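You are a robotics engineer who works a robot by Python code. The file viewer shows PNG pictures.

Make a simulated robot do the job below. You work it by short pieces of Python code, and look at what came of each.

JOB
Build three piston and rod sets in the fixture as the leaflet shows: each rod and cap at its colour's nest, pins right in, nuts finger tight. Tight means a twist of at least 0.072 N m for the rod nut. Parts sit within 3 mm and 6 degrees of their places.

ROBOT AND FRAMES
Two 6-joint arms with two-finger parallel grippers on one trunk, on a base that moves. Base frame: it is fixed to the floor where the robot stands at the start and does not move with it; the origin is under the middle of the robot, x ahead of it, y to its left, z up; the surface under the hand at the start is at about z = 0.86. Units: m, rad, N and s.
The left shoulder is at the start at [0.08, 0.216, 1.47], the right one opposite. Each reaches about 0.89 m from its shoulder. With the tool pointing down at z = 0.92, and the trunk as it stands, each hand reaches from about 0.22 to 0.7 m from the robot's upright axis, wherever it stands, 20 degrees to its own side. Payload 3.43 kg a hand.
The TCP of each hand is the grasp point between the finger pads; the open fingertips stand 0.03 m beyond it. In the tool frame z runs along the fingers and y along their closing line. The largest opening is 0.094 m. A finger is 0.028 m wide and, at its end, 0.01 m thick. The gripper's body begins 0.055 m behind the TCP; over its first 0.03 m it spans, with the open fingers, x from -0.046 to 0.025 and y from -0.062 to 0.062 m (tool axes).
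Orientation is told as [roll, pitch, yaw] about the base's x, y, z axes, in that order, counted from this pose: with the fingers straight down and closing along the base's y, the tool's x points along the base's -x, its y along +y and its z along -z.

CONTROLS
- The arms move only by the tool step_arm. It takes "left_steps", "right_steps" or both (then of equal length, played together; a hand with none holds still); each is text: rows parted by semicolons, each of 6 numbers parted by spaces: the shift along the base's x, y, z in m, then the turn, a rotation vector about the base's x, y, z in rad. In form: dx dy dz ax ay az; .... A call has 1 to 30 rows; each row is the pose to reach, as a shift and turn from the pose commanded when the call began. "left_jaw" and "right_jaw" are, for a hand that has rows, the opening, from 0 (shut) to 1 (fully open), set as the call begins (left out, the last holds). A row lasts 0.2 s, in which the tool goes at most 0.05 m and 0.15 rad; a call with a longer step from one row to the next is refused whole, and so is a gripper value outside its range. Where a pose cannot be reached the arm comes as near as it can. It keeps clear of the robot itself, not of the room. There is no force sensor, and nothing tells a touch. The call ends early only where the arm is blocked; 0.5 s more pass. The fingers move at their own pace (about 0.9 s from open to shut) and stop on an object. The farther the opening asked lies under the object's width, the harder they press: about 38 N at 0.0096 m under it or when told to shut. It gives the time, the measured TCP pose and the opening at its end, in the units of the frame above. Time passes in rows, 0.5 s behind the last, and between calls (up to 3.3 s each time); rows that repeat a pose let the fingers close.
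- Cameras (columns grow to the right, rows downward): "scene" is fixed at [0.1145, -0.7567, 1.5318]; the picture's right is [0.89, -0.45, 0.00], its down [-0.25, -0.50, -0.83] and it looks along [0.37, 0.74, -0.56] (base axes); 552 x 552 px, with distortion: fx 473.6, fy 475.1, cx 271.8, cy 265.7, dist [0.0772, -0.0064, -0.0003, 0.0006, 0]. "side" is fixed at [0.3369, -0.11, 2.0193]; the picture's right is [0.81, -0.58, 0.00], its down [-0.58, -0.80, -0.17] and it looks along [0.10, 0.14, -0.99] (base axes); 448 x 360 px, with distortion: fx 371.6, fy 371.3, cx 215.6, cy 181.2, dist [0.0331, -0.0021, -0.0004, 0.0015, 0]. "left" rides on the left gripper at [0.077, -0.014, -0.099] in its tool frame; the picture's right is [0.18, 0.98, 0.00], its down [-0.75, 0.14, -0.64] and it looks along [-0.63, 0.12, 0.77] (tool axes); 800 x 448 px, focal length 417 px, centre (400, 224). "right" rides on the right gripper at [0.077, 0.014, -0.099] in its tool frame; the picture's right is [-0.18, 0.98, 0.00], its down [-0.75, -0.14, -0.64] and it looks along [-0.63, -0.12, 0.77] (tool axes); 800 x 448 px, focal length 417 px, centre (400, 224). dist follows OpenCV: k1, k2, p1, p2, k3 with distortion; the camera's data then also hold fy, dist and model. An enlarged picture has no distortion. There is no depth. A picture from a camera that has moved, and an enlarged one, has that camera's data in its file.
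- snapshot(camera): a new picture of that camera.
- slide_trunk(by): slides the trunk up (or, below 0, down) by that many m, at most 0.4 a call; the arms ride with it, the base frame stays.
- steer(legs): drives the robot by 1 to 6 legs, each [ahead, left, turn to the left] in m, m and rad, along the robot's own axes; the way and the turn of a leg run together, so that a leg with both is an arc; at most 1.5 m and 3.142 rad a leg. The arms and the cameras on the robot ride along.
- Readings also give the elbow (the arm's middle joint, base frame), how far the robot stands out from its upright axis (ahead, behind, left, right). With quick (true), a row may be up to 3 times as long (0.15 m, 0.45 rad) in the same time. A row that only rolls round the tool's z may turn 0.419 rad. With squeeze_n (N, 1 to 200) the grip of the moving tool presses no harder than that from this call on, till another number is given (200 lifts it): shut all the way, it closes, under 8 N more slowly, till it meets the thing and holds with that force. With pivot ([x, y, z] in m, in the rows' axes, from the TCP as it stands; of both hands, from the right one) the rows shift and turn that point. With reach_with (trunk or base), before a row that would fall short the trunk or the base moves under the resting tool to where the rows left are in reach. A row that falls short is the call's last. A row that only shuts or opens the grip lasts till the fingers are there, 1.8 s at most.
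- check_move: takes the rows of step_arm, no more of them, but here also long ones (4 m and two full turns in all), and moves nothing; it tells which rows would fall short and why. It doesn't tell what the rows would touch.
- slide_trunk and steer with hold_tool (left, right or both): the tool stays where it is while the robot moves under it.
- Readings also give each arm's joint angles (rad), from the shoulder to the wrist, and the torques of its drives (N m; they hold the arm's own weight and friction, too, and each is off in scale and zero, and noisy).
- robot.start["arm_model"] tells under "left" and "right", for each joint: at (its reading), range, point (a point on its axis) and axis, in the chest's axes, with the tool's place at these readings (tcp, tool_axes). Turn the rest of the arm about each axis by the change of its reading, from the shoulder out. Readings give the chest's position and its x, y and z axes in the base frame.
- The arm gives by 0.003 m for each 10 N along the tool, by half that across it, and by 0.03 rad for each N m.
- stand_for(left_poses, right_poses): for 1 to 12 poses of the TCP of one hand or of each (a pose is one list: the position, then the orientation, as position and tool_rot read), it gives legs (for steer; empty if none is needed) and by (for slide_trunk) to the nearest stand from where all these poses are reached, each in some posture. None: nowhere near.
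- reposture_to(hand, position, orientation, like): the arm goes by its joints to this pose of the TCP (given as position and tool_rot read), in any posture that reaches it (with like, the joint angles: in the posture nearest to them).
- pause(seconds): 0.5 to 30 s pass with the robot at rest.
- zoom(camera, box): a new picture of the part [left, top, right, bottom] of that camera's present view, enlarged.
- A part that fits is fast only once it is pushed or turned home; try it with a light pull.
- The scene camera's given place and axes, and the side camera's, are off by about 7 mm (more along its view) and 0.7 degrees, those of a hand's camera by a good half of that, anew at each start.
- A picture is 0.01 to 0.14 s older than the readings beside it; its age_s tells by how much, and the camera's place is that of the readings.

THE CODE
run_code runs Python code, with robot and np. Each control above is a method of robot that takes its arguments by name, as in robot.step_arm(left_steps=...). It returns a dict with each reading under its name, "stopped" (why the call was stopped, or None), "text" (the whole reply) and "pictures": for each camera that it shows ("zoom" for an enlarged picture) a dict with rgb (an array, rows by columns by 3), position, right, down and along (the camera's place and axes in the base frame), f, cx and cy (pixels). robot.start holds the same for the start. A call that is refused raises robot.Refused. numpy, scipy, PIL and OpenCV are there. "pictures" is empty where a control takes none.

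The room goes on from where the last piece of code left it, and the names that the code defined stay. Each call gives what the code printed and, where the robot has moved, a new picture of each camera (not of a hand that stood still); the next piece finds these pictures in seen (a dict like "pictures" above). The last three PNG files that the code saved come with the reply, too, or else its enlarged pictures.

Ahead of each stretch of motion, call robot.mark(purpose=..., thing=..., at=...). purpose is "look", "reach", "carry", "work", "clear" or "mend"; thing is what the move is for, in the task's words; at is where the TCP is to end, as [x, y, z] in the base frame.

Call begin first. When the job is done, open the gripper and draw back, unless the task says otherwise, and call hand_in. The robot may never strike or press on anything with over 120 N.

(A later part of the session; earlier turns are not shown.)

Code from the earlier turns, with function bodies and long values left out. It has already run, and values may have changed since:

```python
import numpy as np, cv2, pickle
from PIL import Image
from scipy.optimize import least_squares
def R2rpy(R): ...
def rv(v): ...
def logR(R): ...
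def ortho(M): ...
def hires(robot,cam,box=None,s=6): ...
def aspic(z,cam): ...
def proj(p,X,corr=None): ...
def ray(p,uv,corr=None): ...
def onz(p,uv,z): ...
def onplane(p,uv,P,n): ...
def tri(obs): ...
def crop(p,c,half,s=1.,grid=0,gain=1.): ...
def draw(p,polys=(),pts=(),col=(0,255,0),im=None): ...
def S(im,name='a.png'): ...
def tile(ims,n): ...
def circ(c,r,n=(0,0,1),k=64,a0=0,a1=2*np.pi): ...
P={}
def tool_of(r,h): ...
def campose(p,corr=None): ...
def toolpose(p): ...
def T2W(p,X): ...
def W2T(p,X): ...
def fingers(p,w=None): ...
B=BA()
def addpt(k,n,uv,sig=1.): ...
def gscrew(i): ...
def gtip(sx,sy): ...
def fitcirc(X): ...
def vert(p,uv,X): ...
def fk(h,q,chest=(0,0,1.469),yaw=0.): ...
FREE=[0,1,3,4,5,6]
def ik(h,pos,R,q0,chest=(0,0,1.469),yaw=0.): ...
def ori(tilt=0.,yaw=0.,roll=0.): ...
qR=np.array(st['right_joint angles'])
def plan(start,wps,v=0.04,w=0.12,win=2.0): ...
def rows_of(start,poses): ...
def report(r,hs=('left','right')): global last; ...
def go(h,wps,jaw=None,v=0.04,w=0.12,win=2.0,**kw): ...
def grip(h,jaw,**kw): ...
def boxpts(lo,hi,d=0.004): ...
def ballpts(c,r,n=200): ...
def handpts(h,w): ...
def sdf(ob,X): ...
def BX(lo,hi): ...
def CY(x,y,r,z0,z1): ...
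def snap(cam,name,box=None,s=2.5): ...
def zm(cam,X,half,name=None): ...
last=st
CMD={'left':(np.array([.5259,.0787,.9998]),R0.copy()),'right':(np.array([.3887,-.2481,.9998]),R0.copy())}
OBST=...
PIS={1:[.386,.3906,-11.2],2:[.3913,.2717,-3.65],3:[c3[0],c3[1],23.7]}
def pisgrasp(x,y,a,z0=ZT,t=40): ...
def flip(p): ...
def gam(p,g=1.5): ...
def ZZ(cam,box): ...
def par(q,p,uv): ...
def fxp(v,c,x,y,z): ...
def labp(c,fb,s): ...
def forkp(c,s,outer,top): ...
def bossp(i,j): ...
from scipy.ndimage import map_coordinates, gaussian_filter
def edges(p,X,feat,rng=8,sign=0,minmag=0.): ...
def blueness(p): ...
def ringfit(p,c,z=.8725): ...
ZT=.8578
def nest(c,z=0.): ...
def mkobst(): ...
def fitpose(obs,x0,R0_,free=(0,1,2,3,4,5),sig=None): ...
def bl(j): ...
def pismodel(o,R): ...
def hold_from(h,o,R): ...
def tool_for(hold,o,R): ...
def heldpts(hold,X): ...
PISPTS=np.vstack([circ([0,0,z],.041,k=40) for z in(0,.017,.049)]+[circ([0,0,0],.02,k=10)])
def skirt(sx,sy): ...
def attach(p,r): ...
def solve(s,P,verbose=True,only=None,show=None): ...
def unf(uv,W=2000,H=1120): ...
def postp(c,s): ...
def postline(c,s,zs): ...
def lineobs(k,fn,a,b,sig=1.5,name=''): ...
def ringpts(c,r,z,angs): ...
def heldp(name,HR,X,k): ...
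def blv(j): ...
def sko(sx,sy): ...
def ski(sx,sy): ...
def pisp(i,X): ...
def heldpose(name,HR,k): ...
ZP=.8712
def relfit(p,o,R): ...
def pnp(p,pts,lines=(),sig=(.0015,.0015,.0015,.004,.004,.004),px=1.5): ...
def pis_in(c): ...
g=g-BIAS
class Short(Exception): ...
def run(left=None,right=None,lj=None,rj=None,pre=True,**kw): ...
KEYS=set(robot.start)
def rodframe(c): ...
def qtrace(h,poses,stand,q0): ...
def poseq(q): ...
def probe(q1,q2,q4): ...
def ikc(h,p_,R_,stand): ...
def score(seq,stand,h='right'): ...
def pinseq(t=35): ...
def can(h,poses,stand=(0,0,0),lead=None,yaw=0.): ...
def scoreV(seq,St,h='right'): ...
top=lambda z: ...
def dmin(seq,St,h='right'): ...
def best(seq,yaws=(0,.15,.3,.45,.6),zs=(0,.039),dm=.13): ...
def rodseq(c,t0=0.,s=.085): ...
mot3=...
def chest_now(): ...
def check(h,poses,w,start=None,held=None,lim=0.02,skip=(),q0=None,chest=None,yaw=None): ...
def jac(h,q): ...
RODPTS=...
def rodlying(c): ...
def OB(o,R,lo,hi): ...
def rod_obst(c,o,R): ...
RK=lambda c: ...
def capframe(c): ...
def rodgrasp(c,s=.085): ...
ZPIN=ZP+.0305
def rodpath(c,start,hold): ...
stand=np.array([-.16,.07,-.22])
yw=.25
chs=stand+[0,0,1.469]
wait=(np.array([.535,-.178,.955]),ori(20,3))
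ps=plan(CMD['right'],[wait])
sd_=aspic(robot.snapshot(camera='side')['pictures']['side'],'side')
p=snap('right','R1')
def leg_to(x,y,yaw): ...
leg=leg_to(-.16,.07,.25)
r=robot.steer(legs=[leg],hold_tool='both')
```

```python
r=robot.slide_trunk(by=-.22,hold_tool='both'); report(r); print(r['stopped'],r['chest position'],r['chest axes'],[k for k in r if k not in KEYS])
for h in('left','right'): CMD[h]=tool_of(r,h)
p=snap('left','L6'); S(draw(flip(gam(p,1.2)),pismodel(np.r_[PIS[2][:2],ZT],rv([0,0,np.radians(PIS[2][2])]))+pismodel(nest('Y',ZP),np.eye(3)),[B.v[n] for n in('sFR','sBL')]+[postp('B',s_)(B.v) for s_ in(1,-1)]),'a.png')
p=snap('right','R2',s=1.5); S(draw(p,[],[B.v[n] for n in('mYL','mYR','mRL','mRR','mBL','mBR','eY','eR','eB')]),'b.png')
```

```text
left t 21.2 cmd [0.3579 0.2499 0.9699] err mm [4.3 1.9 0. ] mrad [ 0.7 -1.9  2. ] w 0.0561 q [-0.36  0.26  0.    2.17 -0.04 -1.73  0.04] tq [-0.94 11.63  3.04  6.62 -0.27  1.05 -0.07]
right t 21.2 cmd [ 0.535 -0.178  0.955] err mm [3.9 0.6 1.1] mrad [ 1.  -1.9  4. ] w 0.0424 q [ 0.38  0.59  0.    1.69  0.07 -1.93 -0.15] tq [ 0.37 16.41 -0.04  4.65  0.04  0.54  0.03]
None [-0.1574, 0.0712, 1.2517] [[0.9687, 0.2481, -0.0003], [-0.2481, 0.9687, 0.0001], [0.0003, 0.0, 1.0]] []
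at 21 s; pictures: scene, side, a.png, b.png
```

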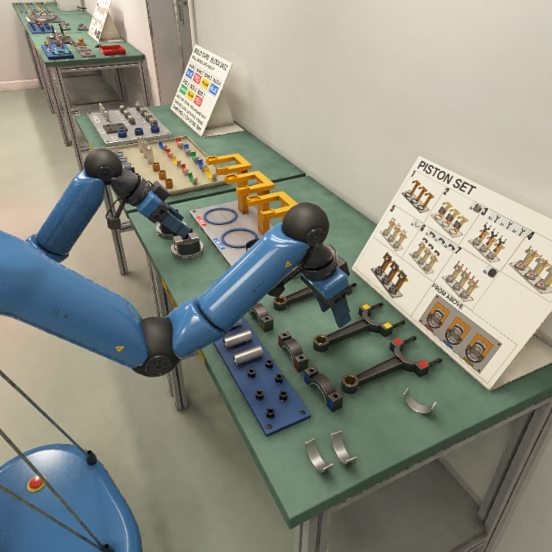

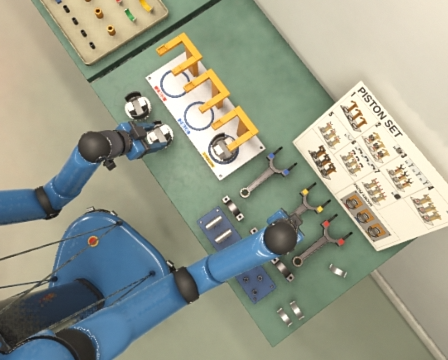

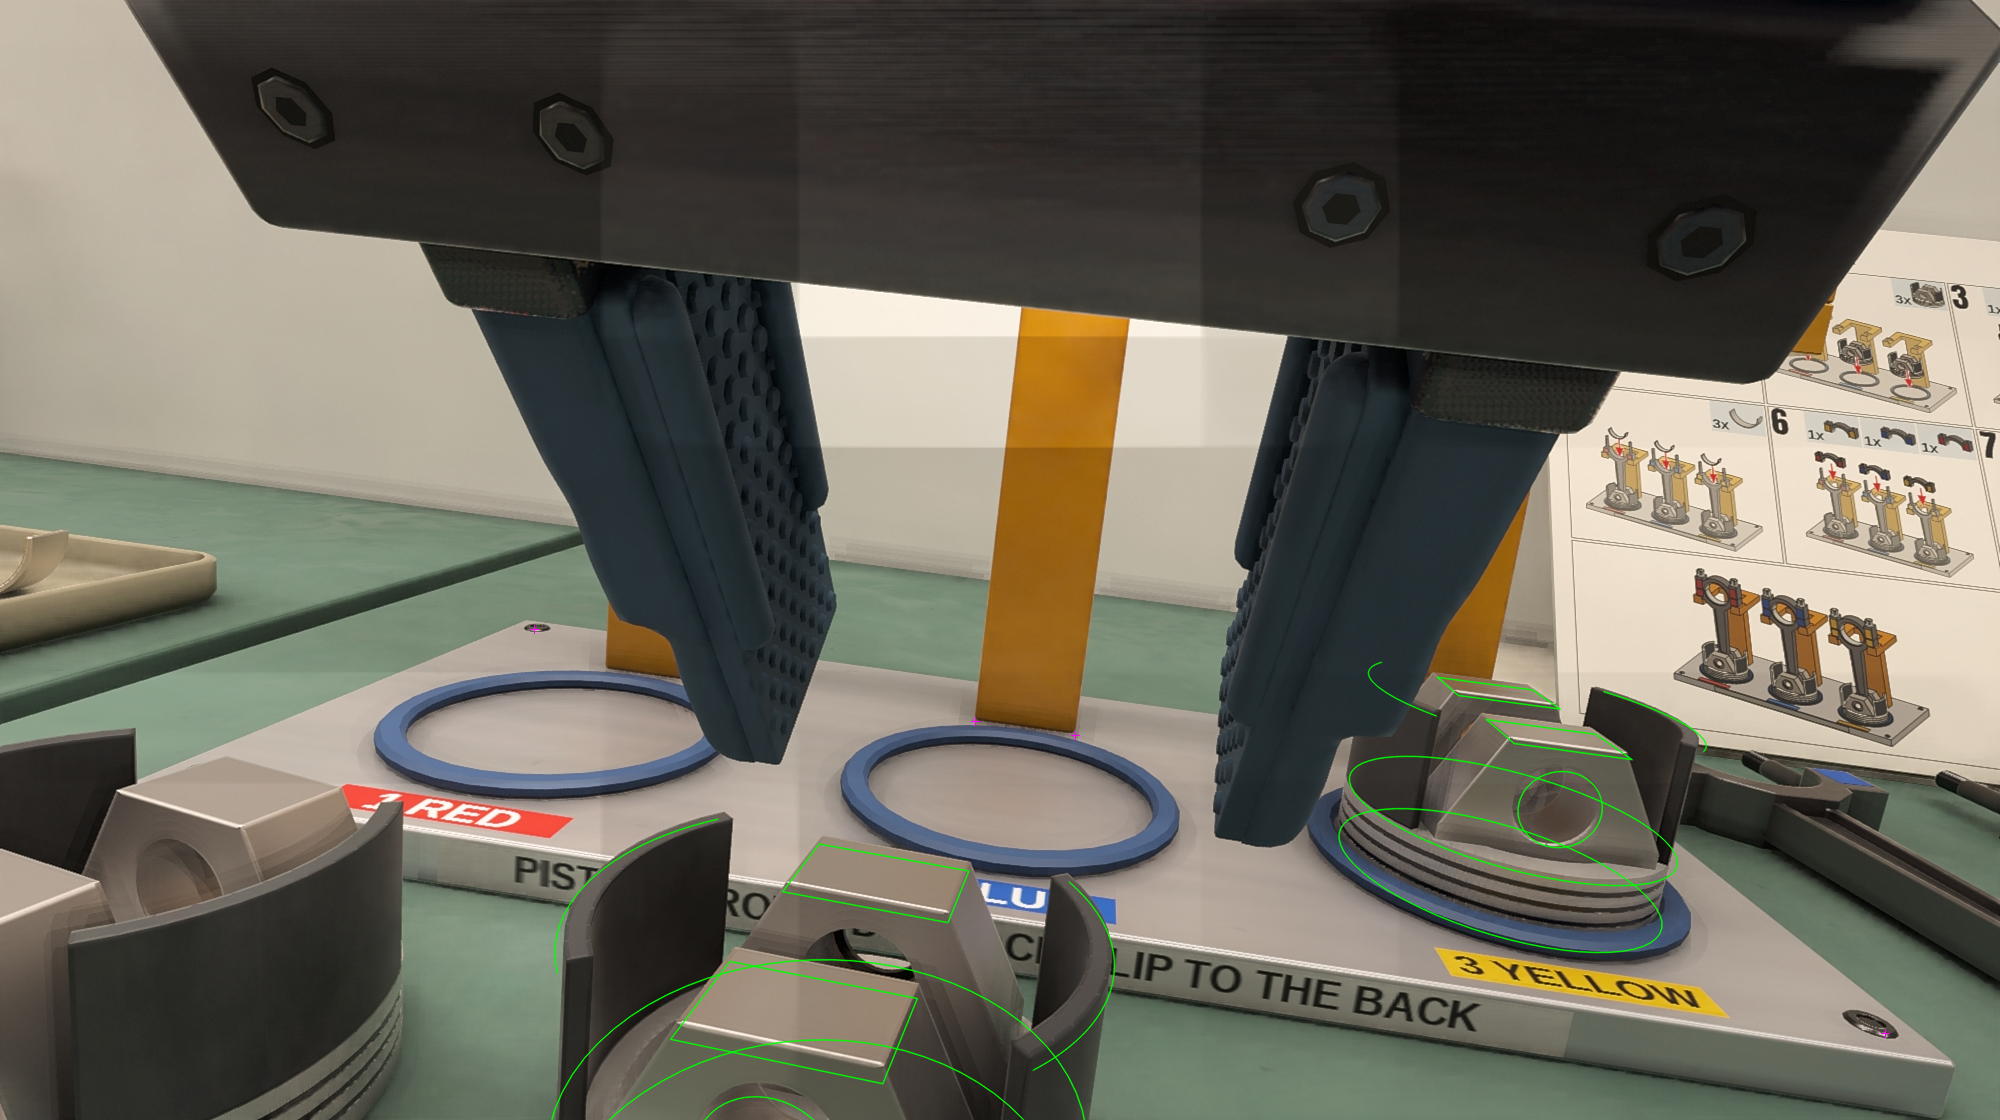

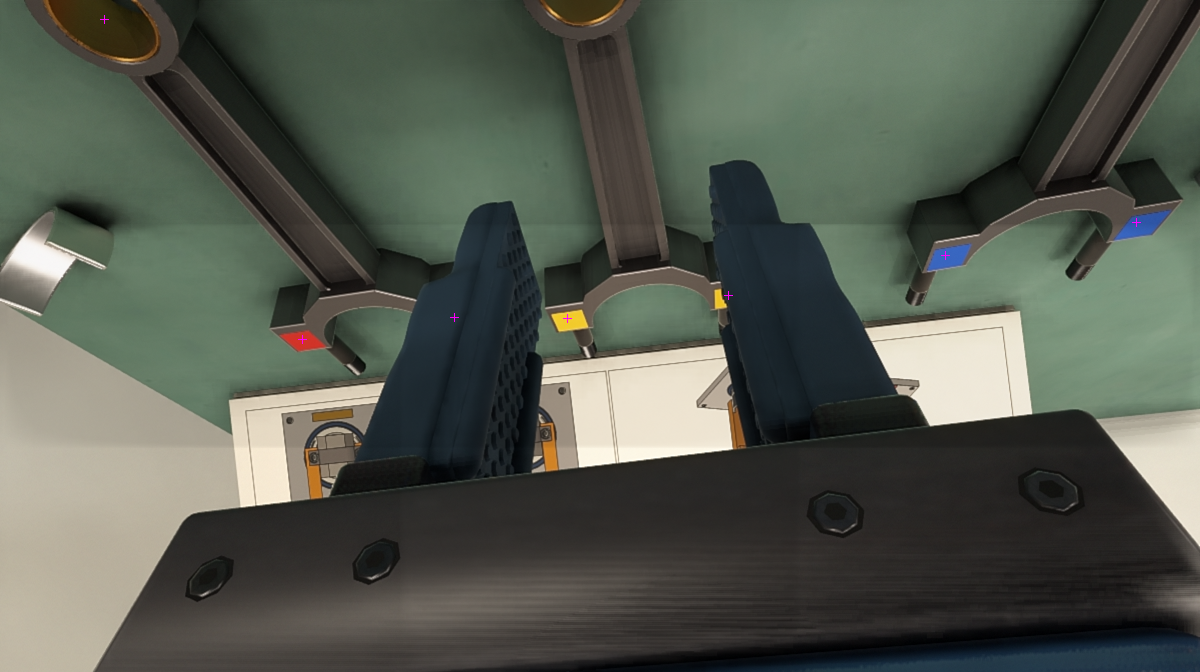

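```python
vis=r'''
def seg(a,b,d=0.003,m=0.0008):
    a,b=np.array(a,float),np.array(b,float);L=np.linalg.norm(b-a);t=(b-a)/L;m=min(m,L/4); s=np.linspace(m,L-m,max(2,int(L/d)+1))
    return np.c_[a+np.outer(s,t),np.tile(t,(len(s),1))]
def poly(pts,d=0.003,close=True):
    pts=list(pts); pts=pts+pts[:1] if close else pts
    return np.vstack([seg(a,b,d) for a,b in zip(pts[:-1],pts[1:])])
def arc(c,r,n=(0,0,1),k=40,a0=0,a1=2*np.pi):
    X=circ(c,r,n,k,a0,a1); T=np.cross(np.array(n,float),X-c); return np.c_[X,T/np.linalg.norm(T,axis=1)[:,None]]
def boxe(lo,hi,d=0.003):
    out=[]
    for ax in range(3):
        o=[i for i in range(3) if i!=ax]
        for u in(lo,hi):
            for v in(lo,hi):
                a=np.zeros(3);a[o[0]]=u[o[0]];a[o[1]]=v[o[1]];b=a.copy();a[ax]=lo[ax];b[ax]=hi[ax];out.append(seg(a,b,d))
    return np.vstack(out)
def xf(E,o,R): return np.c_[o+E[:,:3]@R.T,E[:,3:]@R.T]
def xob(ob,o,R): return (ob[0],o+R@ob[1],*ob[2:-1],R@ob[-1])
def blocked(o,X,obs,shrink=0.0003):
    out=np.zeros(len(X),bool)
    for ob in obs:
        c,R=ob[1],ob[-1]; a=(o-c)@R; d=(X-o)@R; d=np.where(np.abs(d)<1e-12,1e-12,d)
        if ob[0]=='box':
            h=ob[2]-shrink; t1=(-h-a)/d;t2=(h-a)/d; lo=np.minimum(t1,t2).max(1);hi=np.maximum(t1,t2).min(1)
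        else:
            r,h=ob[2]-shrink,ob[3]-shrink; A=d[:,0]**2+d[:,1]**2;Bb=d[:,:2]@a[:2];D=Bb*Bb-A*(a[0]**2+a[1]**2-r*r);sq=np.sqrt(np.maximum(D,0))
            t1=(-h-a[2])/d[:,2];t2=(h-a[2])/d[:,2]; lo=np.maximum((-Bb-sq)/A,np.minimum(t1,t2));hi=np.where(D>0,np.minimum((-Bb+sq)/A,np.maximum(t1,t2)),-1)
        out|=(lo<hi)&(hi>0)&(lo<1)
    return out
def handobs(h,t,R,w,own=False,g=0.0015):
    L=[BX([-.026,-.058,-.11],[.0245+g,.058,-.055+g])]
    for s in(1,-1):
        for z0,z1,th,xx,inn in((0,.03+g/2,.011,.014,.0005),(-.044,.004,.015,.015,.0025),(-.056,-.042,.017,.016,0)):
            y=sorted([s*(w/2-inn),s*(w/2+th+g)]); L.append(BX([-xx-g,y[0],z0],[xx+g,y[1],z1]))
    if not own:
        s=-1 if h=='left' else 1
        L+=[BX([-.047,-.02,-.112],[0,.02,-.062]),CY(0,0,.045,-.255,-.11),BX([.062,s*.0157-.02,-.133],[.105,s*.0157+.02,-.09]),BX([.03,s*.01-.01,-.14],[.07,s*.01+.01,-.11])]
    return [xob(b,t,R) for b in L]
def robotobs(p):
    L=[]
    for h in('left','right'):
        if p['cam']==h: L+=handobs(h,*toolpose(p),p['w'],True); continue
        L+=handobs(h,*CMD[h],last[h+'_width']); pts=fk(h,last[h+'_joint angles'],*chest_now())[2]
        for a,b in((pts[3],pts[5]),(pts[1],pts[3])):
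            z=(b-a)/np.linalg.norm(b-a);x=np.cross(z,[0.01,0.02,1]);x/=np.linalg.norm(x); L.append(('cyl',(a+b)/2,.06,np.linalg.norm(b-a)/2+.03,np.c_[x,np.cross(z,x),z]))
    return L
def find(p,E,rng,minmag=5.):
    uv=proj(p,E[:,:3]); T=proj(p,E[:,:3]+1e-4*E[:,3:])-uv; N=np.c_[-T[:,1],T[:,0]]; N/=np.maximum(np.linalg.norm(N,axis=1)[:,None],1e-12); Tn=np.c_[N[:,1],-N[:,0]]
    if '_f' not in p or p['_f'][0] is not p['rgb']: p['_f']=(p['rgb'],[gaussian_filter(255*(p['rgb'][...,c]/255.)**.7,.7) for c in range(3)])
    s=np.arange(-rng-1,rng+1.01,.5); G=0
    for ch in p['_f'][1]:
        pr=0
        for k in(-2,0,2):
            Q=uv[:,None]+k*Tn[:,None]+N[:,None]*s[None,:,None]-.5; pr=pr+map_coordinates(ch,[Q[...,1],Q[...,0]],order=1,mode='nearest')/3
        G=G+(np.gradient(pr,axis=1)*2)**2/3
    G=np.sqrt(G); pk=np.zeros_like(G);pk[:,1:-1]=G[:,1:-1]*((G[:,1:-1]>=G[:,2:])&(G[:,1:-1]>=G[:,:-2]))
    j=(np.minimum(pk,30)*np.exp(-.5*(s/(rng*.8))**2)).argmax(1); i=np.arange(len(j)); m=pk[i,j]
    w=np.clip(G-.6*m[:,None],0,None)*(np.abs(s[None]-s[j][:,None])<1.6); off=(w*s).sum(1)/np.maximum(w.sum(1),1e-9)
    H,W=p['rgb'].shape[:2]; ok=(uv[:,0]>rng+2)&(uv[:,0]<W-rng-2)&(uv[:,1]>rng+2)&(uv[:,1]<H-rng-2)&(m>minmag)
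    return uv+N*off[:,None],N,np.minimum(m/15,1)*ok
def visible(p,E,obs):
    o,R=campose(p); uv=proj(p,E[:,:3]); H,W=p['rgb'].shape[:2]
    ok=((E[:,:3]-o)@R[:,2]>.02)&(uv[:,0]>0)&(uv[:,0]<W)&(uv[:,1]>0)&(uv[:,1]<H)
    ok[ok]=~blocked(o,E[ok,:3],obs); return ok
def fixture_model():
    v=B.v; E=[];O=[]; zp=v['post'][2]; f=v['fork']; px,pw=v['post'][:2]
    for c in'YBR':
        o=fxp(v,c,0,0,0); bx=[([px,-pw,zp],[px+.0188,pw,f[3]]),([px,-f[2],f[3]],[px+.0188,f[2],f[4]]),([f[0],f[1],f[3]],[px,f[2],f[4]]),([f[0],-f[2],f[3]],[px,-f[1],f[4]])]
        for lo,hi in bx: E.append(xf(boxe(np.array(lo),np.array(hi),.005),o,np.eye(3))); O.append(BX(o+lo,o+hi))
        for s in(1,-1):
            y=sorted([s*.030,s*f[2]]); O.append(BX(o+[f[0],y[0],f[4]],o+[-f[0]+.001,y[1],f[4]+.005]))
        E.append(poly([labp(c,fb,s)(v) for fb,s in((0,1),(1,1),(1,-1),(0,-1))],.003))
    for n in('sFL','sFR','sBL','sBR'): E.append(arc(v[n],.0043,k=12))
    return np.vstack(E),O
def fitcam(p,E,obs,rngs=(16,9,5,3),sig=(.002,.002,.002,.005,.005,.005),show=None):
    e0=np.array(p.get('err',np.zeros(6))); e=np.zeros(6); k=abs(p['f'])/1042
    for rng in rngs:
        p['err']=e0+e; ok=visible(p,E,obs+robotobs(p)); Ev=E[ok]; uv,N,w=find(p,Ev,max(2.,rng*k))
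        def f(x):
            p['err']=e0+x; return np.r_[w*((proj(p,Ev[:,:3])-uv)*N).sum(1)/max(1.,rng*k/3),x/np.array(sig)*1.5]
        o=least_squares(f,e,x_scale=1e-3,loss='cauchy'); e=o.x; r=f(e)[:-6]
    t,R=toolpose(p); sd=np.sqrt(np.diag(np.linalg.inv(o.jac.T@o.jac)))*1.5
    print('fitcam n',(w>0).sum(),'med %.2f'%np.median(np.abs(r[w>0]/w[w>0])),'true-read',(1000*p['err']).round(1),'true-cmd',(1000*np.r_[t-p['cmd'][0],logR(R@p['cmd'][1].T)]).round(1),'sd',(1000*sd).round(1))
    return Ev
def fitobj(pics,E,own,o,R,obs=(),free=(0,1,2,3,4,5),sig=(.002,.002,.002,.02,.02,.02),rngs=(2.,1.2,.7,.45),cen=(0,0,0),axes=np.eye(3),quiet=False):
    "pose of a part from its edges; rngs in mm; the turn is about the part's point cen"
    cen=np.array(cen,float); c0=o+R@cen; x=np.zeros(len(free)); sig=np.array(sig)[list(free)]
    def pose(x):
        d=np.zeros(6);d[list(free)]=x; Q=rv(axes@d[3:])@R; return c0+axes@d[:3]-Q@cen,Q
    for rng in rngs:
        oo,Q=pose(x); W=xf(E,oo,Q); D=[]
        for p in pics:
            ok=visible(p,W,list(obs)+[xob(b,oo,Q) for b in own]+robotobs(p)); k=abs(p['f'])*1e-3/np.linalg.norm(c0-campose(p)[0]); rr=max(2.,rng*k)
            if ok.sum()>1: D.append((p,E[ok,:3],*find(p,W[ok],rr),max(1.,rr/3)))
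        def f(x):
            oo,Q=pose(x); return np.concatenate([w*((proj(p,oo+X@Q.T)-uv)*N).sum(1)/s for p,X,uv,N,w,s in D]+[x/sig*1.5])
        s_=least_squares(f,x,x_scale=1e-3,loss='cauchy'); x=s_.x
    sd=np.sqrt(np.diag(np.linalg.inv(s_.jac.T@s_.jac)))*1.5
    if not quiet: print('fitobj n',[int((d[4]>0).sum()) for d in D],'shift',(1000*x).round(2),'sd',(1000*sd).round(2))
    return pose(x)
def dots(p,E,obs=(),im=None,col=(0,255,0),robo=True):
    im=(p['rgb'] if im is None else im).copy(); E=E[visible(p,E,list(obs)+(robotobs(p) if robo else []))]
    for a,b in zip(proj(p,E[:,:3]-E[:,3:]*.0004)-.5,proj(p,E[:,:3]+E[:,3:]*.0004)-.5): cv2.line(im,tuple(np.round(a*16).astype(int).tolist()),tuple(np.round(b*16).astype(int).tolist()),col,1,cv2.LINE_AA,4)
    return im
def adopt(p):
    CMD[p['cam']]=tuple(np.array(x) for x in toolpose(p))
'''
open('vis.py','w').write(vis); exec(vis)
def pis_edges():
    b=B.v['boss']; sk=B.v['sk']; hb=b[3]-ZT; E=[]
    for sx in(1,-1):
        E.append(poly([[sx*b[0],b[2],hb],[sx*b[1],b[2],hb],[sx*b[1],-b[2],hb],[sx*b[0],-b[2],hb]],.002))
        E.append(arc([0,0,sk[2]],.041,a0=sx*np.pi/2-.66,a1=sx*np.pi/2+.66,k=24)); E.append(arc([0,0,sk[2]],np.hypot(sk[3],sk[4]),a0=sx*np.pi/2-.66,a1=sx*np.pi/2+.66,k=24))
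        for sy in(1,-1): E.append(seg([sx*sk[3],sy*sk[4],.019],[sx*sk[3],sy*sk[4],sk[2]]))
    E+=[arc([-b[0],0,.0302],.0102,(1,0,0)),arc([0,0,.0173],.041,k=80)]
    O=[CY(0,0,.041,0,.0173)]+[BX([min(s*b[0],s*b[1]),-b[2],0],[max(s*b[0],s*b[1]),b[2],hb]) for s in(1,-1)]+[BX([min(s*b[0],s*b[1]),-.021,0],[max(s*b[0],s*b[1]),.021,.03]) for s in(1,-1)]
    for s in(1,-1):
        for a in np.linspace(-.56,.56,6): O.append(('box',np.array([.0393*np.sin(a),s*.0393*np.cos(a),.033]),np.array([.0046,.0016,.0162]),rv([0,0,-s*a])))
    return np.vstack(E),O
PE,PO=pis_edges(); FE,FO=fixture_model()
pispose={'Y':(nest('Y',ZP),np.eye(3))}
for i in(1,2): pispose[i]=(np.r_[PIS[i][:2],ZT],rv([0,0,np.radians(PIS[i][2])]))
def world(excl=()):
    E=[FE];O=list(FO)
    for k,(o,R) in pispose.items():
        if k in excl: continue
        E.append(xf(PE,o,R)); O+=[xob(b,o,R) for b in PO]
    return np.vstack(E),O
WE,WO=world(); L6=P['L6']; L6['cmd']=CMD['left']
fitcam(L6,WE,WO); S(dots(flip(L6),WE,WO),'a.png')
for k in('L1','left0'): print(k,(1000*P[k]['err']).round(1))
```

```text
fitcam n 790 med 0.83 true-read [-2.   0.7 -0.4  3.7 -1.9  2.2] true-cmd [-2.   0.7 -0.4  3.7 -1.9  2.2] sd [0.1 0.1 0.1 0.3 0.5 0.4]
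L1 [ 1.  -0.   0.   2.1 -0.2 -3.7]
left0 [ 0.7  0.8 -0.6 -0.5 -1.5  1.4]
at 21 s; pictures: a.png
```

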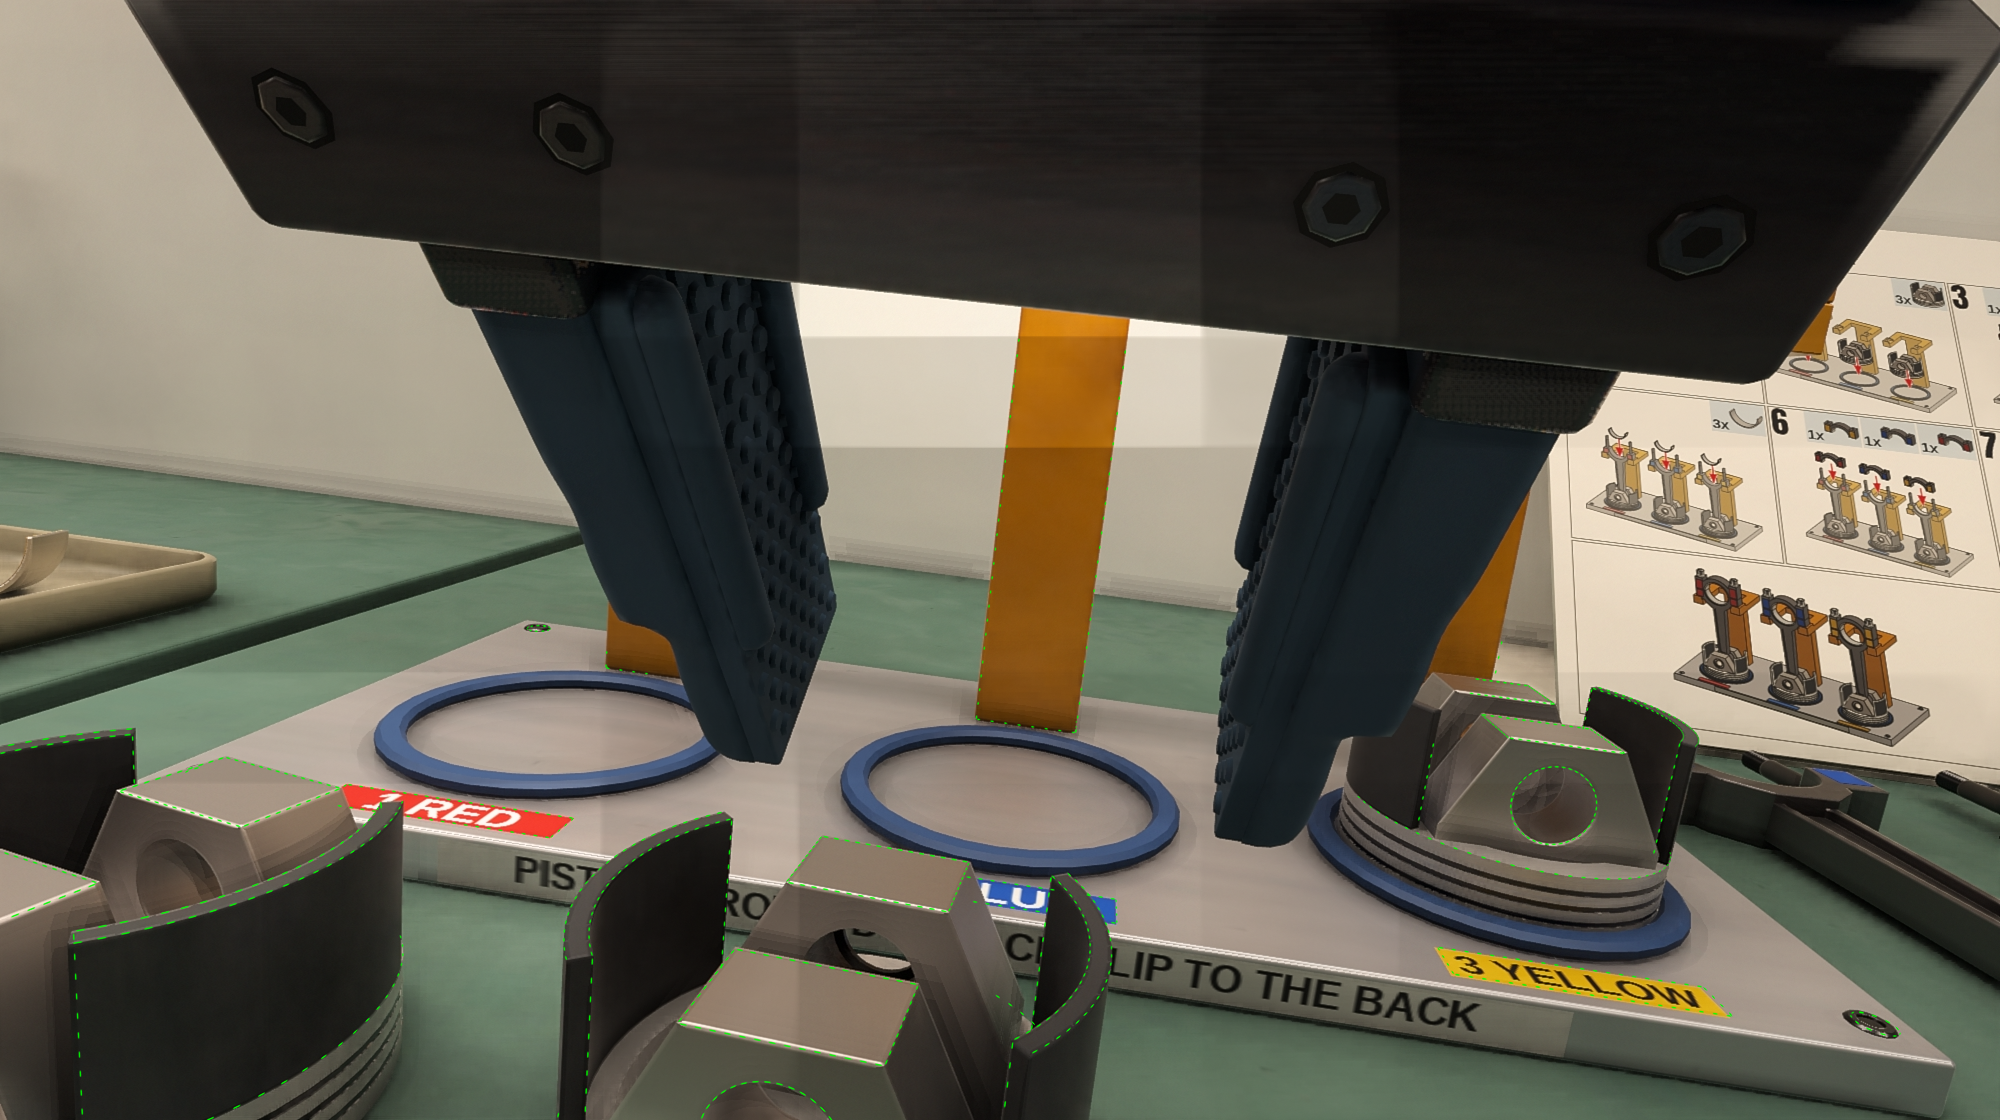

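```python
adopt(L6)
g,Rg=pisgrasp(*PIS[2],z0=ZT); pre=g-.04*Rg[:,2]+[0,0,.018]
ps=plan(CMD['left'],[(pre,Rg,.009),(g,Rg,.022)]); check('left',ps,.094); print([p_[0][2].round(3) for p_ in ps])
robot.mark(purpose='reach',thing='piston',at=g.tolist())
run(left=ps,lj=1.); r=grip('left',0.6)
p=snap('left','L7',s=1.5); WE,WO=world([2]); fitcam(p,WE,WO+[xob(b,*pispose[2]) for b in PO])
o,R=fitobj([p],PE,PO,*pispose[2],obs=WO,cen=(0,0,.033),sig=(.002,.002,.001,.005,.005,.02)); print(o-pispose[2][0],np.degrees(logR(R)))
S(dots(flip(p),np.vstack([WE,xf(PE,o,R)]),WO+[xob(b,o,R) for b in PO]),'a.png')
```

```text
8 rows; ik err 0.0000 margin 0.29 maxdq 0.07 q [-0.3   0.19  0.    2.01  0.01 -1.5  -0.01] | finger-pis2 5.9@6, finger-table 12.5@8, finger-pis1 15.7@8
[np.float64(0.968), np.float64(0.964), np.float64(0.959), np.float64(0.952), np.float64(0.939), np.float64(0.921), np.float64(0.907), np.float64(0.902)]
left t 23.2 cmd [0.3814 0.2747 0.9023] err mm [ 0.9 -1.9  1.1] mrad [-7.5  2.6  2.8] w 0.0939 q [-0.3   0.2   0.    2.    0.01 -1.51 -0.  ] tq [-0.86 11.96  2.93  7.48 -0.21  1.06 -0.07]
left t 23.9 cmd [0.3814 0.2747 0.9023] err mm [ 1.9 -1.3  1.1] mrad [-6.7  4.5  0.5] w 0.0837 q [-0.3   0.2   0.    2.    0.01 -1.51 -0.  ] tq [-0.83 11.2   3.11  7.7  -0.43  0.81  0.01]
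fitcam n 319 med 0.58 true-read [-1.4  1.9 -1.   1.9  3.6  1.6] true-cmd [ 0.5  0.6  0.1 -4.8  8.1  2.1] sd [0.2 0.3 0.1 0.9 1.9 1.3]
fitobj n [257] shift [ 0.43 -0.15  0.32  0.38  1.27 -2.45] sd [0.15 0.05 0.05 1.49 1.79 2.17]
[ 0.0004 -0.0001  0.0003] [ 0.0195  0.0736 -3.5917]
at 24 s; pictures: scene, left, side, a.png
```

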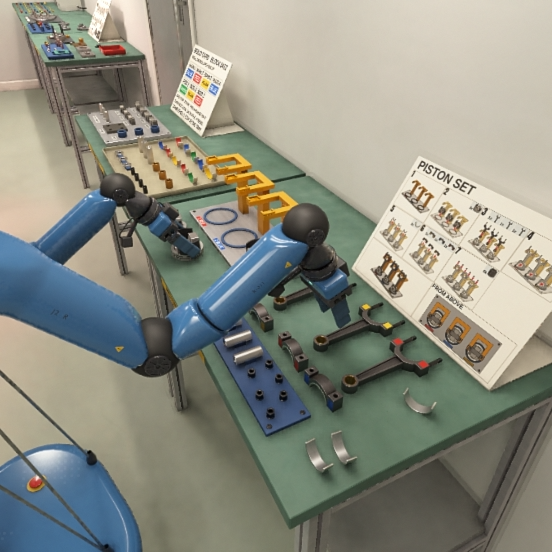

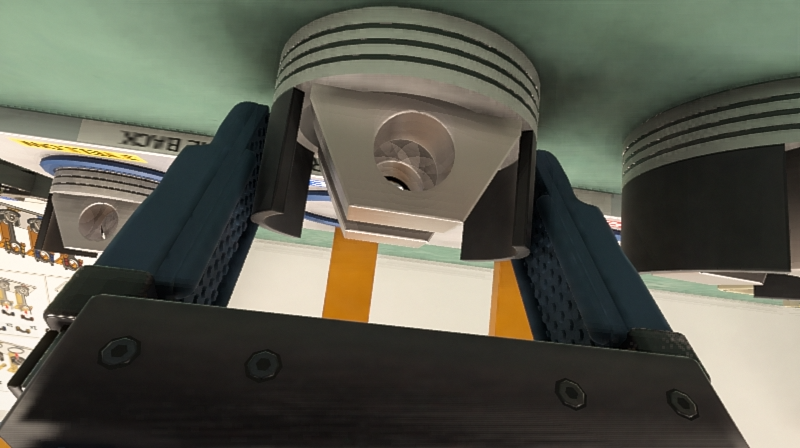

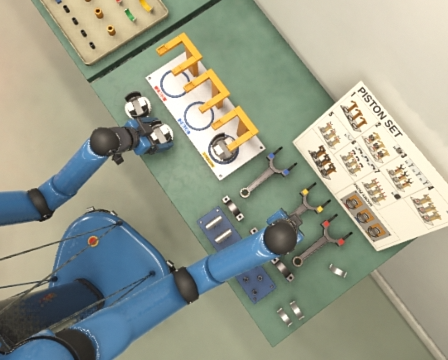

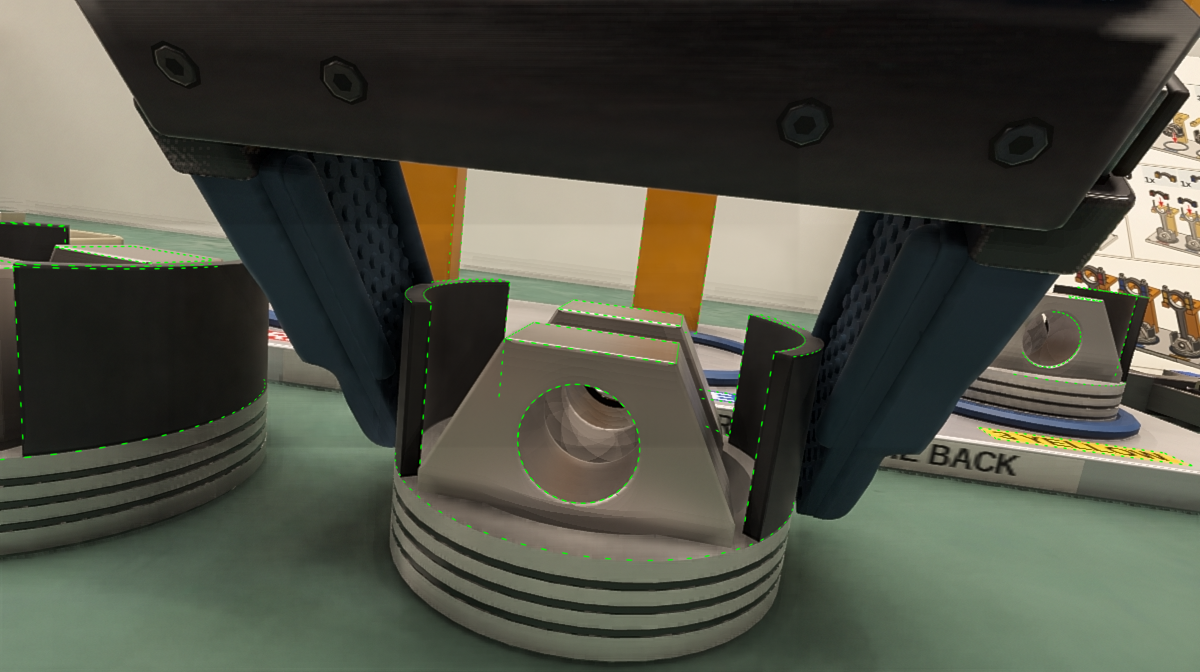

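```python
adopt(p); hold=hold_from('left',o,R); print(hold[0])
def carry_piston(i,c,o,R):
    global hold
    OBST.pop('pis%d'%i,None); pispose.pop(i,None)
    a=logR(R)[2]; up=tool_for(hold,o+[.004,0,.036],rv([0,0,.9*a])); ov=tool_for(hold,nest(c,ZP+.022),np.eye(3)); hv=tool_for(hold,nest(c,ZP+.007),np.eye(3))
    ps=plan(CMD['left'],[up,ov,(*hv,.015)],v=.035); check('left',ps,.084,held=heldpts(hold,PISPTS),lim=.012)
    robot.mark(purpose='carry',thing='piston',at=tool_for(hold,nest(c,ZP),np.eye(3))[0].tolist()); run(left=ps)
def ring_edges(c):
    o=nest(c,0); return np.vstack([arc(o+[0,0,B.v['post'][2]],.0493,k=100)])
def meas_piston(c,name):
    p=snap('left',name,s=2); WE,WO=world(); t,Rt=CMD['left']; o0,R0_=t+Rt@hold[0],Rt@hold[1]
    p['err']=np.r_[t-p['tcp'],logR(Rt@p['Rt'].T)]
    WE=np.vstack([WE]+[ring_edges(k) for k in'YBR']); WO2=WO+[xob(b,o0,R0_) for b in PO]+[CY(*nest(k)[:2],.049,ZP,ZP+.0025) for k in'YBR']
    fitcam(p,WE,WO2,rngs=(22,14,9,5,3))
    t,Rt=toolpose(p); o,R=fitobj([p],PE,PO,t+Rt@hold[0],Rt@hold[1],obs=WO,cen=(0,0,.033),sig=(.001,.001,.001,.005,.005,.005))
    print('piston - nest',(1000*(o-nest(c,ZP))).round(1),np.degrees(logR(R)).round(2))
    q=zm('side',nest(c,.90)+[.015,0,0],.055); o2,R2=fitobj([q],PE,PO,o,R,obs=WO,free=(0,1,5),cen=(0,0,.04)); print('side says',(1000*(o2-nest(c,ZP))).round(1),np.degrees(logR(R2)).round(2))
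    a=dots(flip(p),np.vstack([WE,xf(PE,o,R)]),WO2); q=crop(q,(224,180),(224,180),2.4)
    S(tile([cv2.resize(a,None,fx=.7,fy=.7,interpolation=cv2.INTER_AREA),dots(q,xf(PE,o2,R2),WO+[xob(b,o2,R2) for b in PO])[100:727,150:950]],2),'a.png')
    return p,o,R,o2
carry_piston(2,'B',o,R); p,o,R,o2=meas_piston('B','L8')
```

```text
[ 0.0209 -0.0006  0.0402]
8 rows; ik err 0.0000 margin 0.43 maxdq 0.14 q [-0.33  0.57  0.    1.48 -0.05 -1.36  0.08] | held-table 3.3@1, held-plate 3.7@8, body-forkRB 8.9@7, body-forkLB 9.4@7
left t 26.0 cmd [0.5207 0.2572 0.9225] err mm [ 0.9 -0.9  1.3] mrad [-1.3 -5.4 -3.3] w 0.0837 q [-0.33  0.57  0.    1.49 -0.05 -1.36  0.08] tq [-0.63 21.24  3.09  9.37 -0.26  1.54 -0.11]
fitcam n 187 med 0.73 true-read [ 0.2  2.4 -0.8  0.4 -4.2  0.7] true-cmd [ 1.1  1.5  0.5 -0.9 -9.6 -2.6] sd [0.1 0.1 0.1 0.8 2.1 0.8]
fitobj n [280] shift [-2.07 -0.12 -1.31 -1.43  1.53 -4.91] sd [0.12 0.04 0.04 1.24 1.81 1.79]
piston - nest [-0.6  1.2  6.3] [-0.13 -0.46 -0.43]
fitobj n [97] shift [  0.55   0.12 -15.69] sd [0.19 0.15 7.41]
side says [-0.   1.4  6.3] [-0.14 -0.46 -1.33]
at 26 s; pictures: scene, left, side
```

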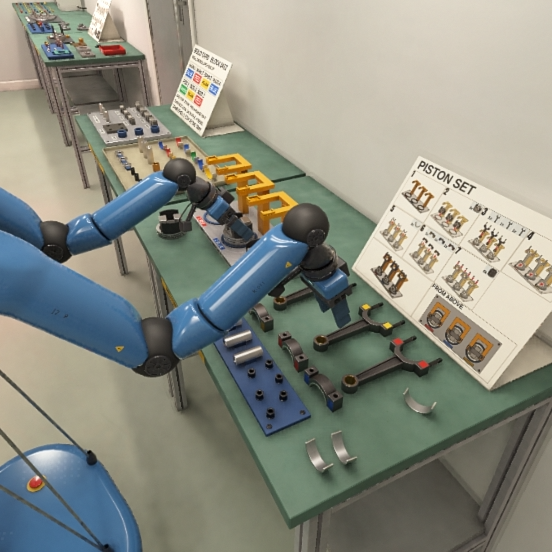

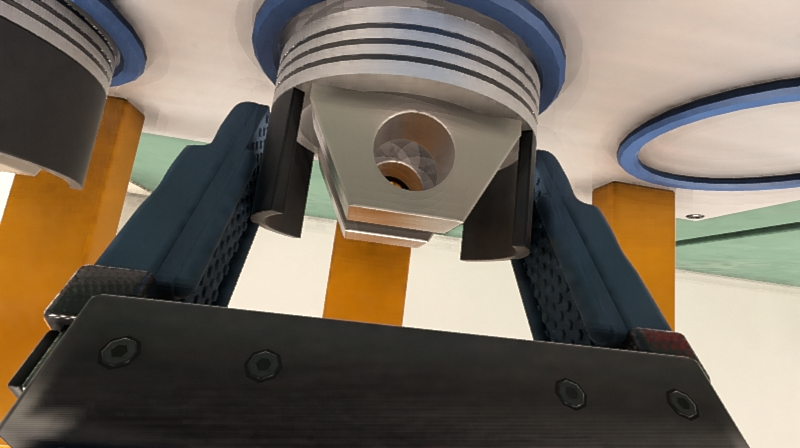

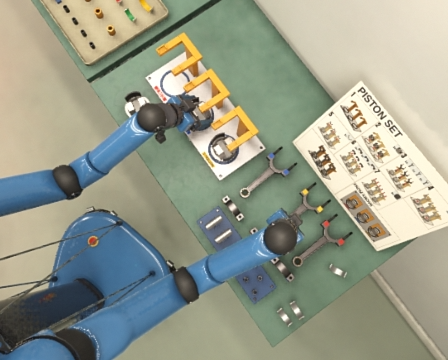

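```python
for k,p_ in P.items():
    if p_['cam'] in('left','right'):
        print(k,(1000*(p_['position']-p_['tcp'])@p_['Rt']).round(1),(1000*logR((P[p_['cam']+'0']['Rt'].T@P[p_['cam']+'0']['Rc']).T@(p_['Rt'].T@p_['Rc']))).round(1))
for i in range(3):
    z=robot.snapshot(camera='left')['pictures']['left']; print(z['position'],z['along'])
print(P['L8']['position'],P['L8']['Rc'][:,2],last['pictures']['left']['position'] if last.get('pictures') else None)
```

```text
left0 [ 74.8 -14.7 -99.8] [0. 0. 0.]
right0 [ 79.2  16.  -98.1] [0. 0. 0.]
L1 [  76.9  -14.4 -100. ] [-0.5  0.4 -1. ]
L2 [ 76.2 -13.6 -99.9] [ 0.1  3.1 -0.4]
L3 [ 75.6 -14.8 -99.2] [ 0.1 -0.5  0.7]
L4 [ 76.7 -13.7 -99.4] [-1.1 -1.5 -0.6]
L5 [ 75.6 -14.6 -98.4] [-2.7 -1.6 -1.4]
R1 [ 78.2  15.6 -99.4] [ 1.7  1.2 -1.8]
L6 [ 74.1 -14.  -98.9] [ 1.4  1.3 -2.6]
R2 [  79.5   16.9 -100. ] [-1.5  3.3 -0.1]
L7 [ 74.6 -16.  -98.5] [-1.9  2.6 -1.5]
L8 [ 76.7 -15.3 -99. ] [ 1.8 -2.4 -2. ]
[0.3993 0.241  0.9506] [ 0.976   0.1147 -0.1852]
[0.3993 0.241  0.9506] [ 0.976   0.1147 -0.1852]
[0.3993 0.241  0.9506] [ 0.976   0.1147 -0.1852]
[0.3993 0.241  0.9506] [ 0.976   0.1147 -0.1852] None
at 26 s; pictures: none, as the robot has not moved
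```

```python
NOM={}
for h,s_ in(('left',-1),('right',1)):
    NOM[h]=(np.array([.077,s_*.014,-.099]),ortho(sum(p_['Rt'].T@p_['Rc'] for p_ in P.values() if p_['cam']==h)))
M_=np.diag([1,-1,1.]);N_=np.diag([-1,1,1.]); NOM['right']=(NOM['right'][0],ortho(NOM['right'][1]+3*M_@NOM['left'][1]@N_))
def rigid(p):
    t,Rn=NOM[p['cam']]; R2=p['Rc']@Rn.T; t2=p['position']-R2@t
    p['tcp']=(2*p['tcp']+t2)/3; p['Rt']=ortho(p['Rt']+R2); p['position']=p['tcp']+p['Rt']@t; p['Rc']=p['Rt']@Rn; p['rigid']=True
def attach(p,r):
    h=p['cam']
    if h in('left','right'):
        p['tcp'],p['Rt']=tool_of(r,h); p['w']=r[h+'_width']; p['q']=np.array(r[h+'_joint angles']); p['J']=jac(h,p['q']); p['cmd']=CMD[h]; rigid(p); p['err']=np.zeros(6)
    return p
for p_ in P.values():
    if p_['cam'] in('left','right') and not p_.get('rigid'): rigid(p_)
ESIG=[.0007]*3+[.0015]*3
for k in('left0','right0','L1','L2','L3'): B.prior['err_'+k]=(np.zeros(6),np.array(ESIG))
for h in('left','right'): B.prior['dq_'+h]=(np.zeros(6),np.full(6,.0015))
for k in('R1','R2','L6'): B.var('err_'+k,np.zeros(6),ESIG)
for n,uv in dict(mRR=(515,581),mYR=(957,547),mBR=(1583,441),mBL=(1902,389)).items(): addpt('R1',n,uv,1.5)
for n,uv in dict(mRR=(302,340),mYR=(569,320),mBR=(948,257),mBL=(1140,225)).items(): addpt('R2',n,uv,1.)
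addpt('R1','eR',(203,57),3.); addpt('R2','eR',(103,21),2.5)
for n,uv in dict(sFR=(1869,1023),sBL=(537,627),mBL=(1845,778)).items(): addpt('L6',n,unf(uv),1.5)
for a,uv in[(('Y',1,1),(1434,948)),(('Y',0,1),(1449,972)),(('Y',0,-1),(1729,1017)),(('Y',1,-1),(1707,992)),(('R',1,-1),(573,818)),(('R',0,-1),(556,838)),(('B',1,-1),(1115,899)),(('B',0,-1),(1117,924))]: B.see('L6',labp(*a),unf(uv),1.5,'lab%s%d%d'%a)
for c,s_,uv in[('B',1,(976,720)),('B',-1,(1077,733)),('R',1,(606,668))]: B.see('L6',postp(c,s_),unf(uv),2.,'post')
for (i,j),uv in{(2,0):(678,1022),(2,1):(735,947),(2,2):(919,982),(2,3):(885,1066),(2,4):(786,882),(2,5):(822,836),(2,6):(970,861),(2,7):(948,913),(1,4):(117,791),(1,5):(227,756),(1,6):(342,787),(1,7):(241,827)}.items(): B.see('L6',bossp(i,j),unf(uv),2.5,'boss%d%d'%(i,j))
for k,w_,l in(('R1',None,{(1,-1):(853,335),(1,1):(1183,277)}),('L6',None,{(1,1):unf((779,763)),(1,-1):unf((1215,838)),(-1,1):unf((836,603))})):
    for a,uv in l.items(): B.see(k,gtip(*a),uv,3.,'tip')
B.cons.append(lambda v:v['fx'][2]/.0005)
solve(B,P)
for k in('fx','post','fork','boss','sk','hold3','gs','gf','z_l','z_m','z_e','z_h','z_n','z_t'): print(k,B.v[k],(1000*B.sd[k]).round(1))
for k in('left0','right0'): p_=P[k]; o_,R_=campose(p_); print(W2T(p_,o_))
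```

```text
side0 n 50 rms 1.00 [('hBR', [-1.8, 3.0]), ('lr2', [0.3, -2.8])]
scene0 n 50 rms 0.78 []
right0 n 19 rms 1.08 [] [-0.  -0.3 -0.2  0.1 -0.2 -0.5] total [-0.3 -0.8 -0.5 -0.5  0.5 -2. ]
left0 n 22 rms 1.33 [] [ 0.1  0.   0.4 -0.6 -0.3  0.4] total [ 0.3  0.9 -0.5 -0.6 -0.1  1.6]
L1 n 33 rms 1.49 [('labB11', [-4.7, -0.2])] [-0.  -0.9  0.1  0.6  0.  -3.1] total [-0.  -0.3 -0.8  1.6  0.7 -3.3]
side1 n 30 rms 0.64 []
scene1 n 12 rms 0.61 []
L2 n 7 rms 1.76 [] [ 0.1 -0.1 -1.5  0.1  0.7  0.1] total [-0.2  0.6 -2.4  0.8  1.6 -0. ]
L3 n 15 rms 2.10 [] [ 0.   1.  -0.5 -0.6  0.1  0.5] total [-0.1  1.9 -1.4 -0.1  0.4  1.3]
side3 n 4 rms 4.82 [('held', [-5.5, -6.1])]
R1 n 7 rms 1.95 [] [ 0.9 -0.2 -0.8 -0.2  0.4  0.3] total [ 0.7 -0.9 -1.1 -0.9  1.  -1. ]
R2 n 5 rms 0.72 [] [-0.   0.1  0.2 -0.1 -0.2  0.2] total [-0.2 -0.6 -0.2 -0.5  0.5 -1.5]
L6 n 29 rms 33.23 [('mBL', [177.5, 19.4]), ('labY1-1', [5.5, 3.5]), ('labR0-1', [5.0, 1.0])] [-1.8  0.4  0.1 -0.3 -0.4  1.3] total [-1.4  1.3 -0.6  0.2 -0.2  2.6]
  edge L3 postYL 2 mean 0.1 rms 0.3
  edge L3 postYR 2 mean 2.1 rms 2.2
  edge L2 postBL 2 mean 0.4 rms 0.5
scene [ 1.9 -0.   4.5 -2.2 -0.1 -0.7] [1.3 1.4 2.2 1.2 1.1 1.3]
side [-5.8  0.7  1.4  2.9  3.3 -5.8] [2.2 2.2 2.3 1.9 1.9 0.7]
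left [ 0.9 -2.9  5.2 -5.6  0.3  6.1] [0.2 0.4 0.7 1.7 1.5 1. ]
right [-3.5  0.3  4.6  1.5 -2.9 -1.5] [0.2 0.4 0.8 2.4 1.8 0.9]
dq left [ 2.  -0.7 -2.   0.1  2.5 -0.8] [1.3 1.2 1.4 1.  1.6 1.3]
dq right [ 1.1 -0.4 -0.5 -0.7  0.4  0.1] [1.2 1.1 1.3 1.2 1.4 1.3]
fx [ 0.53    0.2562 -0.0002  0.1356] [0.9 0.8 0.5 0.3]
post [0.0635 0.0176 0.8719] [0.5 0.1 0.8]
fork [-0.014   0.0283  0.0466  1.0192  1.0308] [0.3 0.2 0.2 0.8 0.8]
boss [0.0294 0.0107 0.014  0.9044] [0.1 0.1 0.1 0.7]
sk [0.0257 0.0321 0.0497 0.0236 0.0293] [0.2 0.2 0.7 0.2 0.1]
hold3 [ 0.0203 -0.0001  0.0394  0.0035 -0.0025  0.0039] [0.8 0.3 0.6 4.3 4.1 3.9]
gs [ 0.0242  0.0393  0.0215 -0.0634] [0.7 0.5 0.3 0.7]
gf [0.0136 0.0006 0.03  ] [0.2 0.2 0.5]
z_l [0.8715] [0.8]
z_m [0.8784] [0.8]
z_e [0.8756] [0.9]
z_h [0.8852] [0.8]
z_n [0.8767] [0.9]
z_t [0.865] [0.9]
[ 0.0761 -0.0129 -0.0931]
[ 0.0745  0.01   -0.0957]
at 26 s; pictures: none, as the robot has not moved
```

```python
B.obs=[o_ for o_ in B.obs if not(o_[0]=='L6' and o_[4]=='mBL')]; addpt('L6','mBR',unf((1845,778)),1.5)
solve(B,P,verbose=False)
_n=[0]
def S(im,name=None):
    if isinstance(im,dict): im=im['rgb']
    _n[0]+=1; Image.fromarray(im).save('v%03d.png'%_n[0])
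ZTm=ZT  # the value the piston model's heights are counted from
dz=B.v['boss'][3]-.046-ZT; print(dz)
PE,PO=pis_edges(); PE[:,2]-=dz*(PE[:,2]>.04); ZT=ZT+dz; ZP=B.v['z_l'][0]; mkobst(); FE,FO=fixture_model()
pispose={'Y':(nest('Y',ZP),np.eye(3)),1:(np.r_[B.v['pis1'][:2],ZT],rv([0,0,B.v['pis1'][2]]))}
def meas_piston(c,name):
    global hold
    p=snap('left',name,s=2); WE,WO=world(); t,Rt=toolpose(p)
    o,R=fitobj([p],PE,PO,t+Rt@hold[0],Rt@hold[1],cen=(0,0,.033),rngs=(3,2,1.2,.7,.45),sig=(.002,.002,.002,.006,.006,.006)); hold=(Rt.T@(o-t),Rt.T@R); print('hold',hold[0])
    WE=np.vstack([WE]+[ring_edges(k) for k in'YBR']); WO2=WO+[xob(b,o,R) for b in PO]+[CY(*nest(k)[:2],.049,ZP,ZP+.0025) for k in'YBR']
    fitcam(p,WE,WO2,rngs=(22,14,9,5,3)); t,Rt=toolpose(p); o,R=t+Rt@hold[0],Rt@hold[1]
    print('piston - nest',(1000*(o-nest(c,ZP))).round(1),np.degrees(logR(R)).round(2))
    q=zm('side',nest(c,.90)+[.015,0,0],.055); q3=zm('scene',nest(c,.90),.055); o2,R2=fitobj([q,q3],PE,PO,o,R,obs=WO,free=(0,1,2,5),cen=(0,0,.04)); print('fixed cams say',(1000*(o2-nest(c,ZP))).round(1),np.degrees(logR(R2)).round(2))
    a=dots(flip(p),np.vstack([WE,xf(PE,o,R)]),WO2); q=crop(q,(224,180),(224,180),2.4)
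    S(tile([cv2.resize(a,None,fx=.7,fy=.7,interpolation=cv2.INTER_AREA),dots(q,xf(PE,o2,R2),WO+[xob(b,o2,R2) for b in PO])[100:727,150:950]],2))
    return p,o,R,o2
p,o,R,o2=meas_piston('B','L8')
```

```text
0.0023662293664511447
fitobj n [230] shift [-1.8   0.89  1.    0.75 -0.34 -3.28] sd [0.1  0.03 0.04 1.11 1.86 1.57]
hold [0.0216 0.0003 0.0383]
fitcam n 174 med 0.67 true-read [-0.1  0.7 -0.7  0.1 -2.4 -1.2] true-cmd [ 0.9 -0.7  0.6 -2.1 -6.9 -5.8] sd [0.1 0.1 0.1 0.7 2.1 0.9]
piston - nest [-0.1  1.6  6.3] [-0.07 -0.42 -0.52]
fitobj n [72, 77] shift [ -0.05  -0.23   0.21 -14.9 ] sd [0.14 0.21 0.22 5.47]
fixed cams say [-0.2  1.3  6.5] [-0.08 -0.42 -1.38]
at 26 s; pictures: none, as the robot has not moved
```

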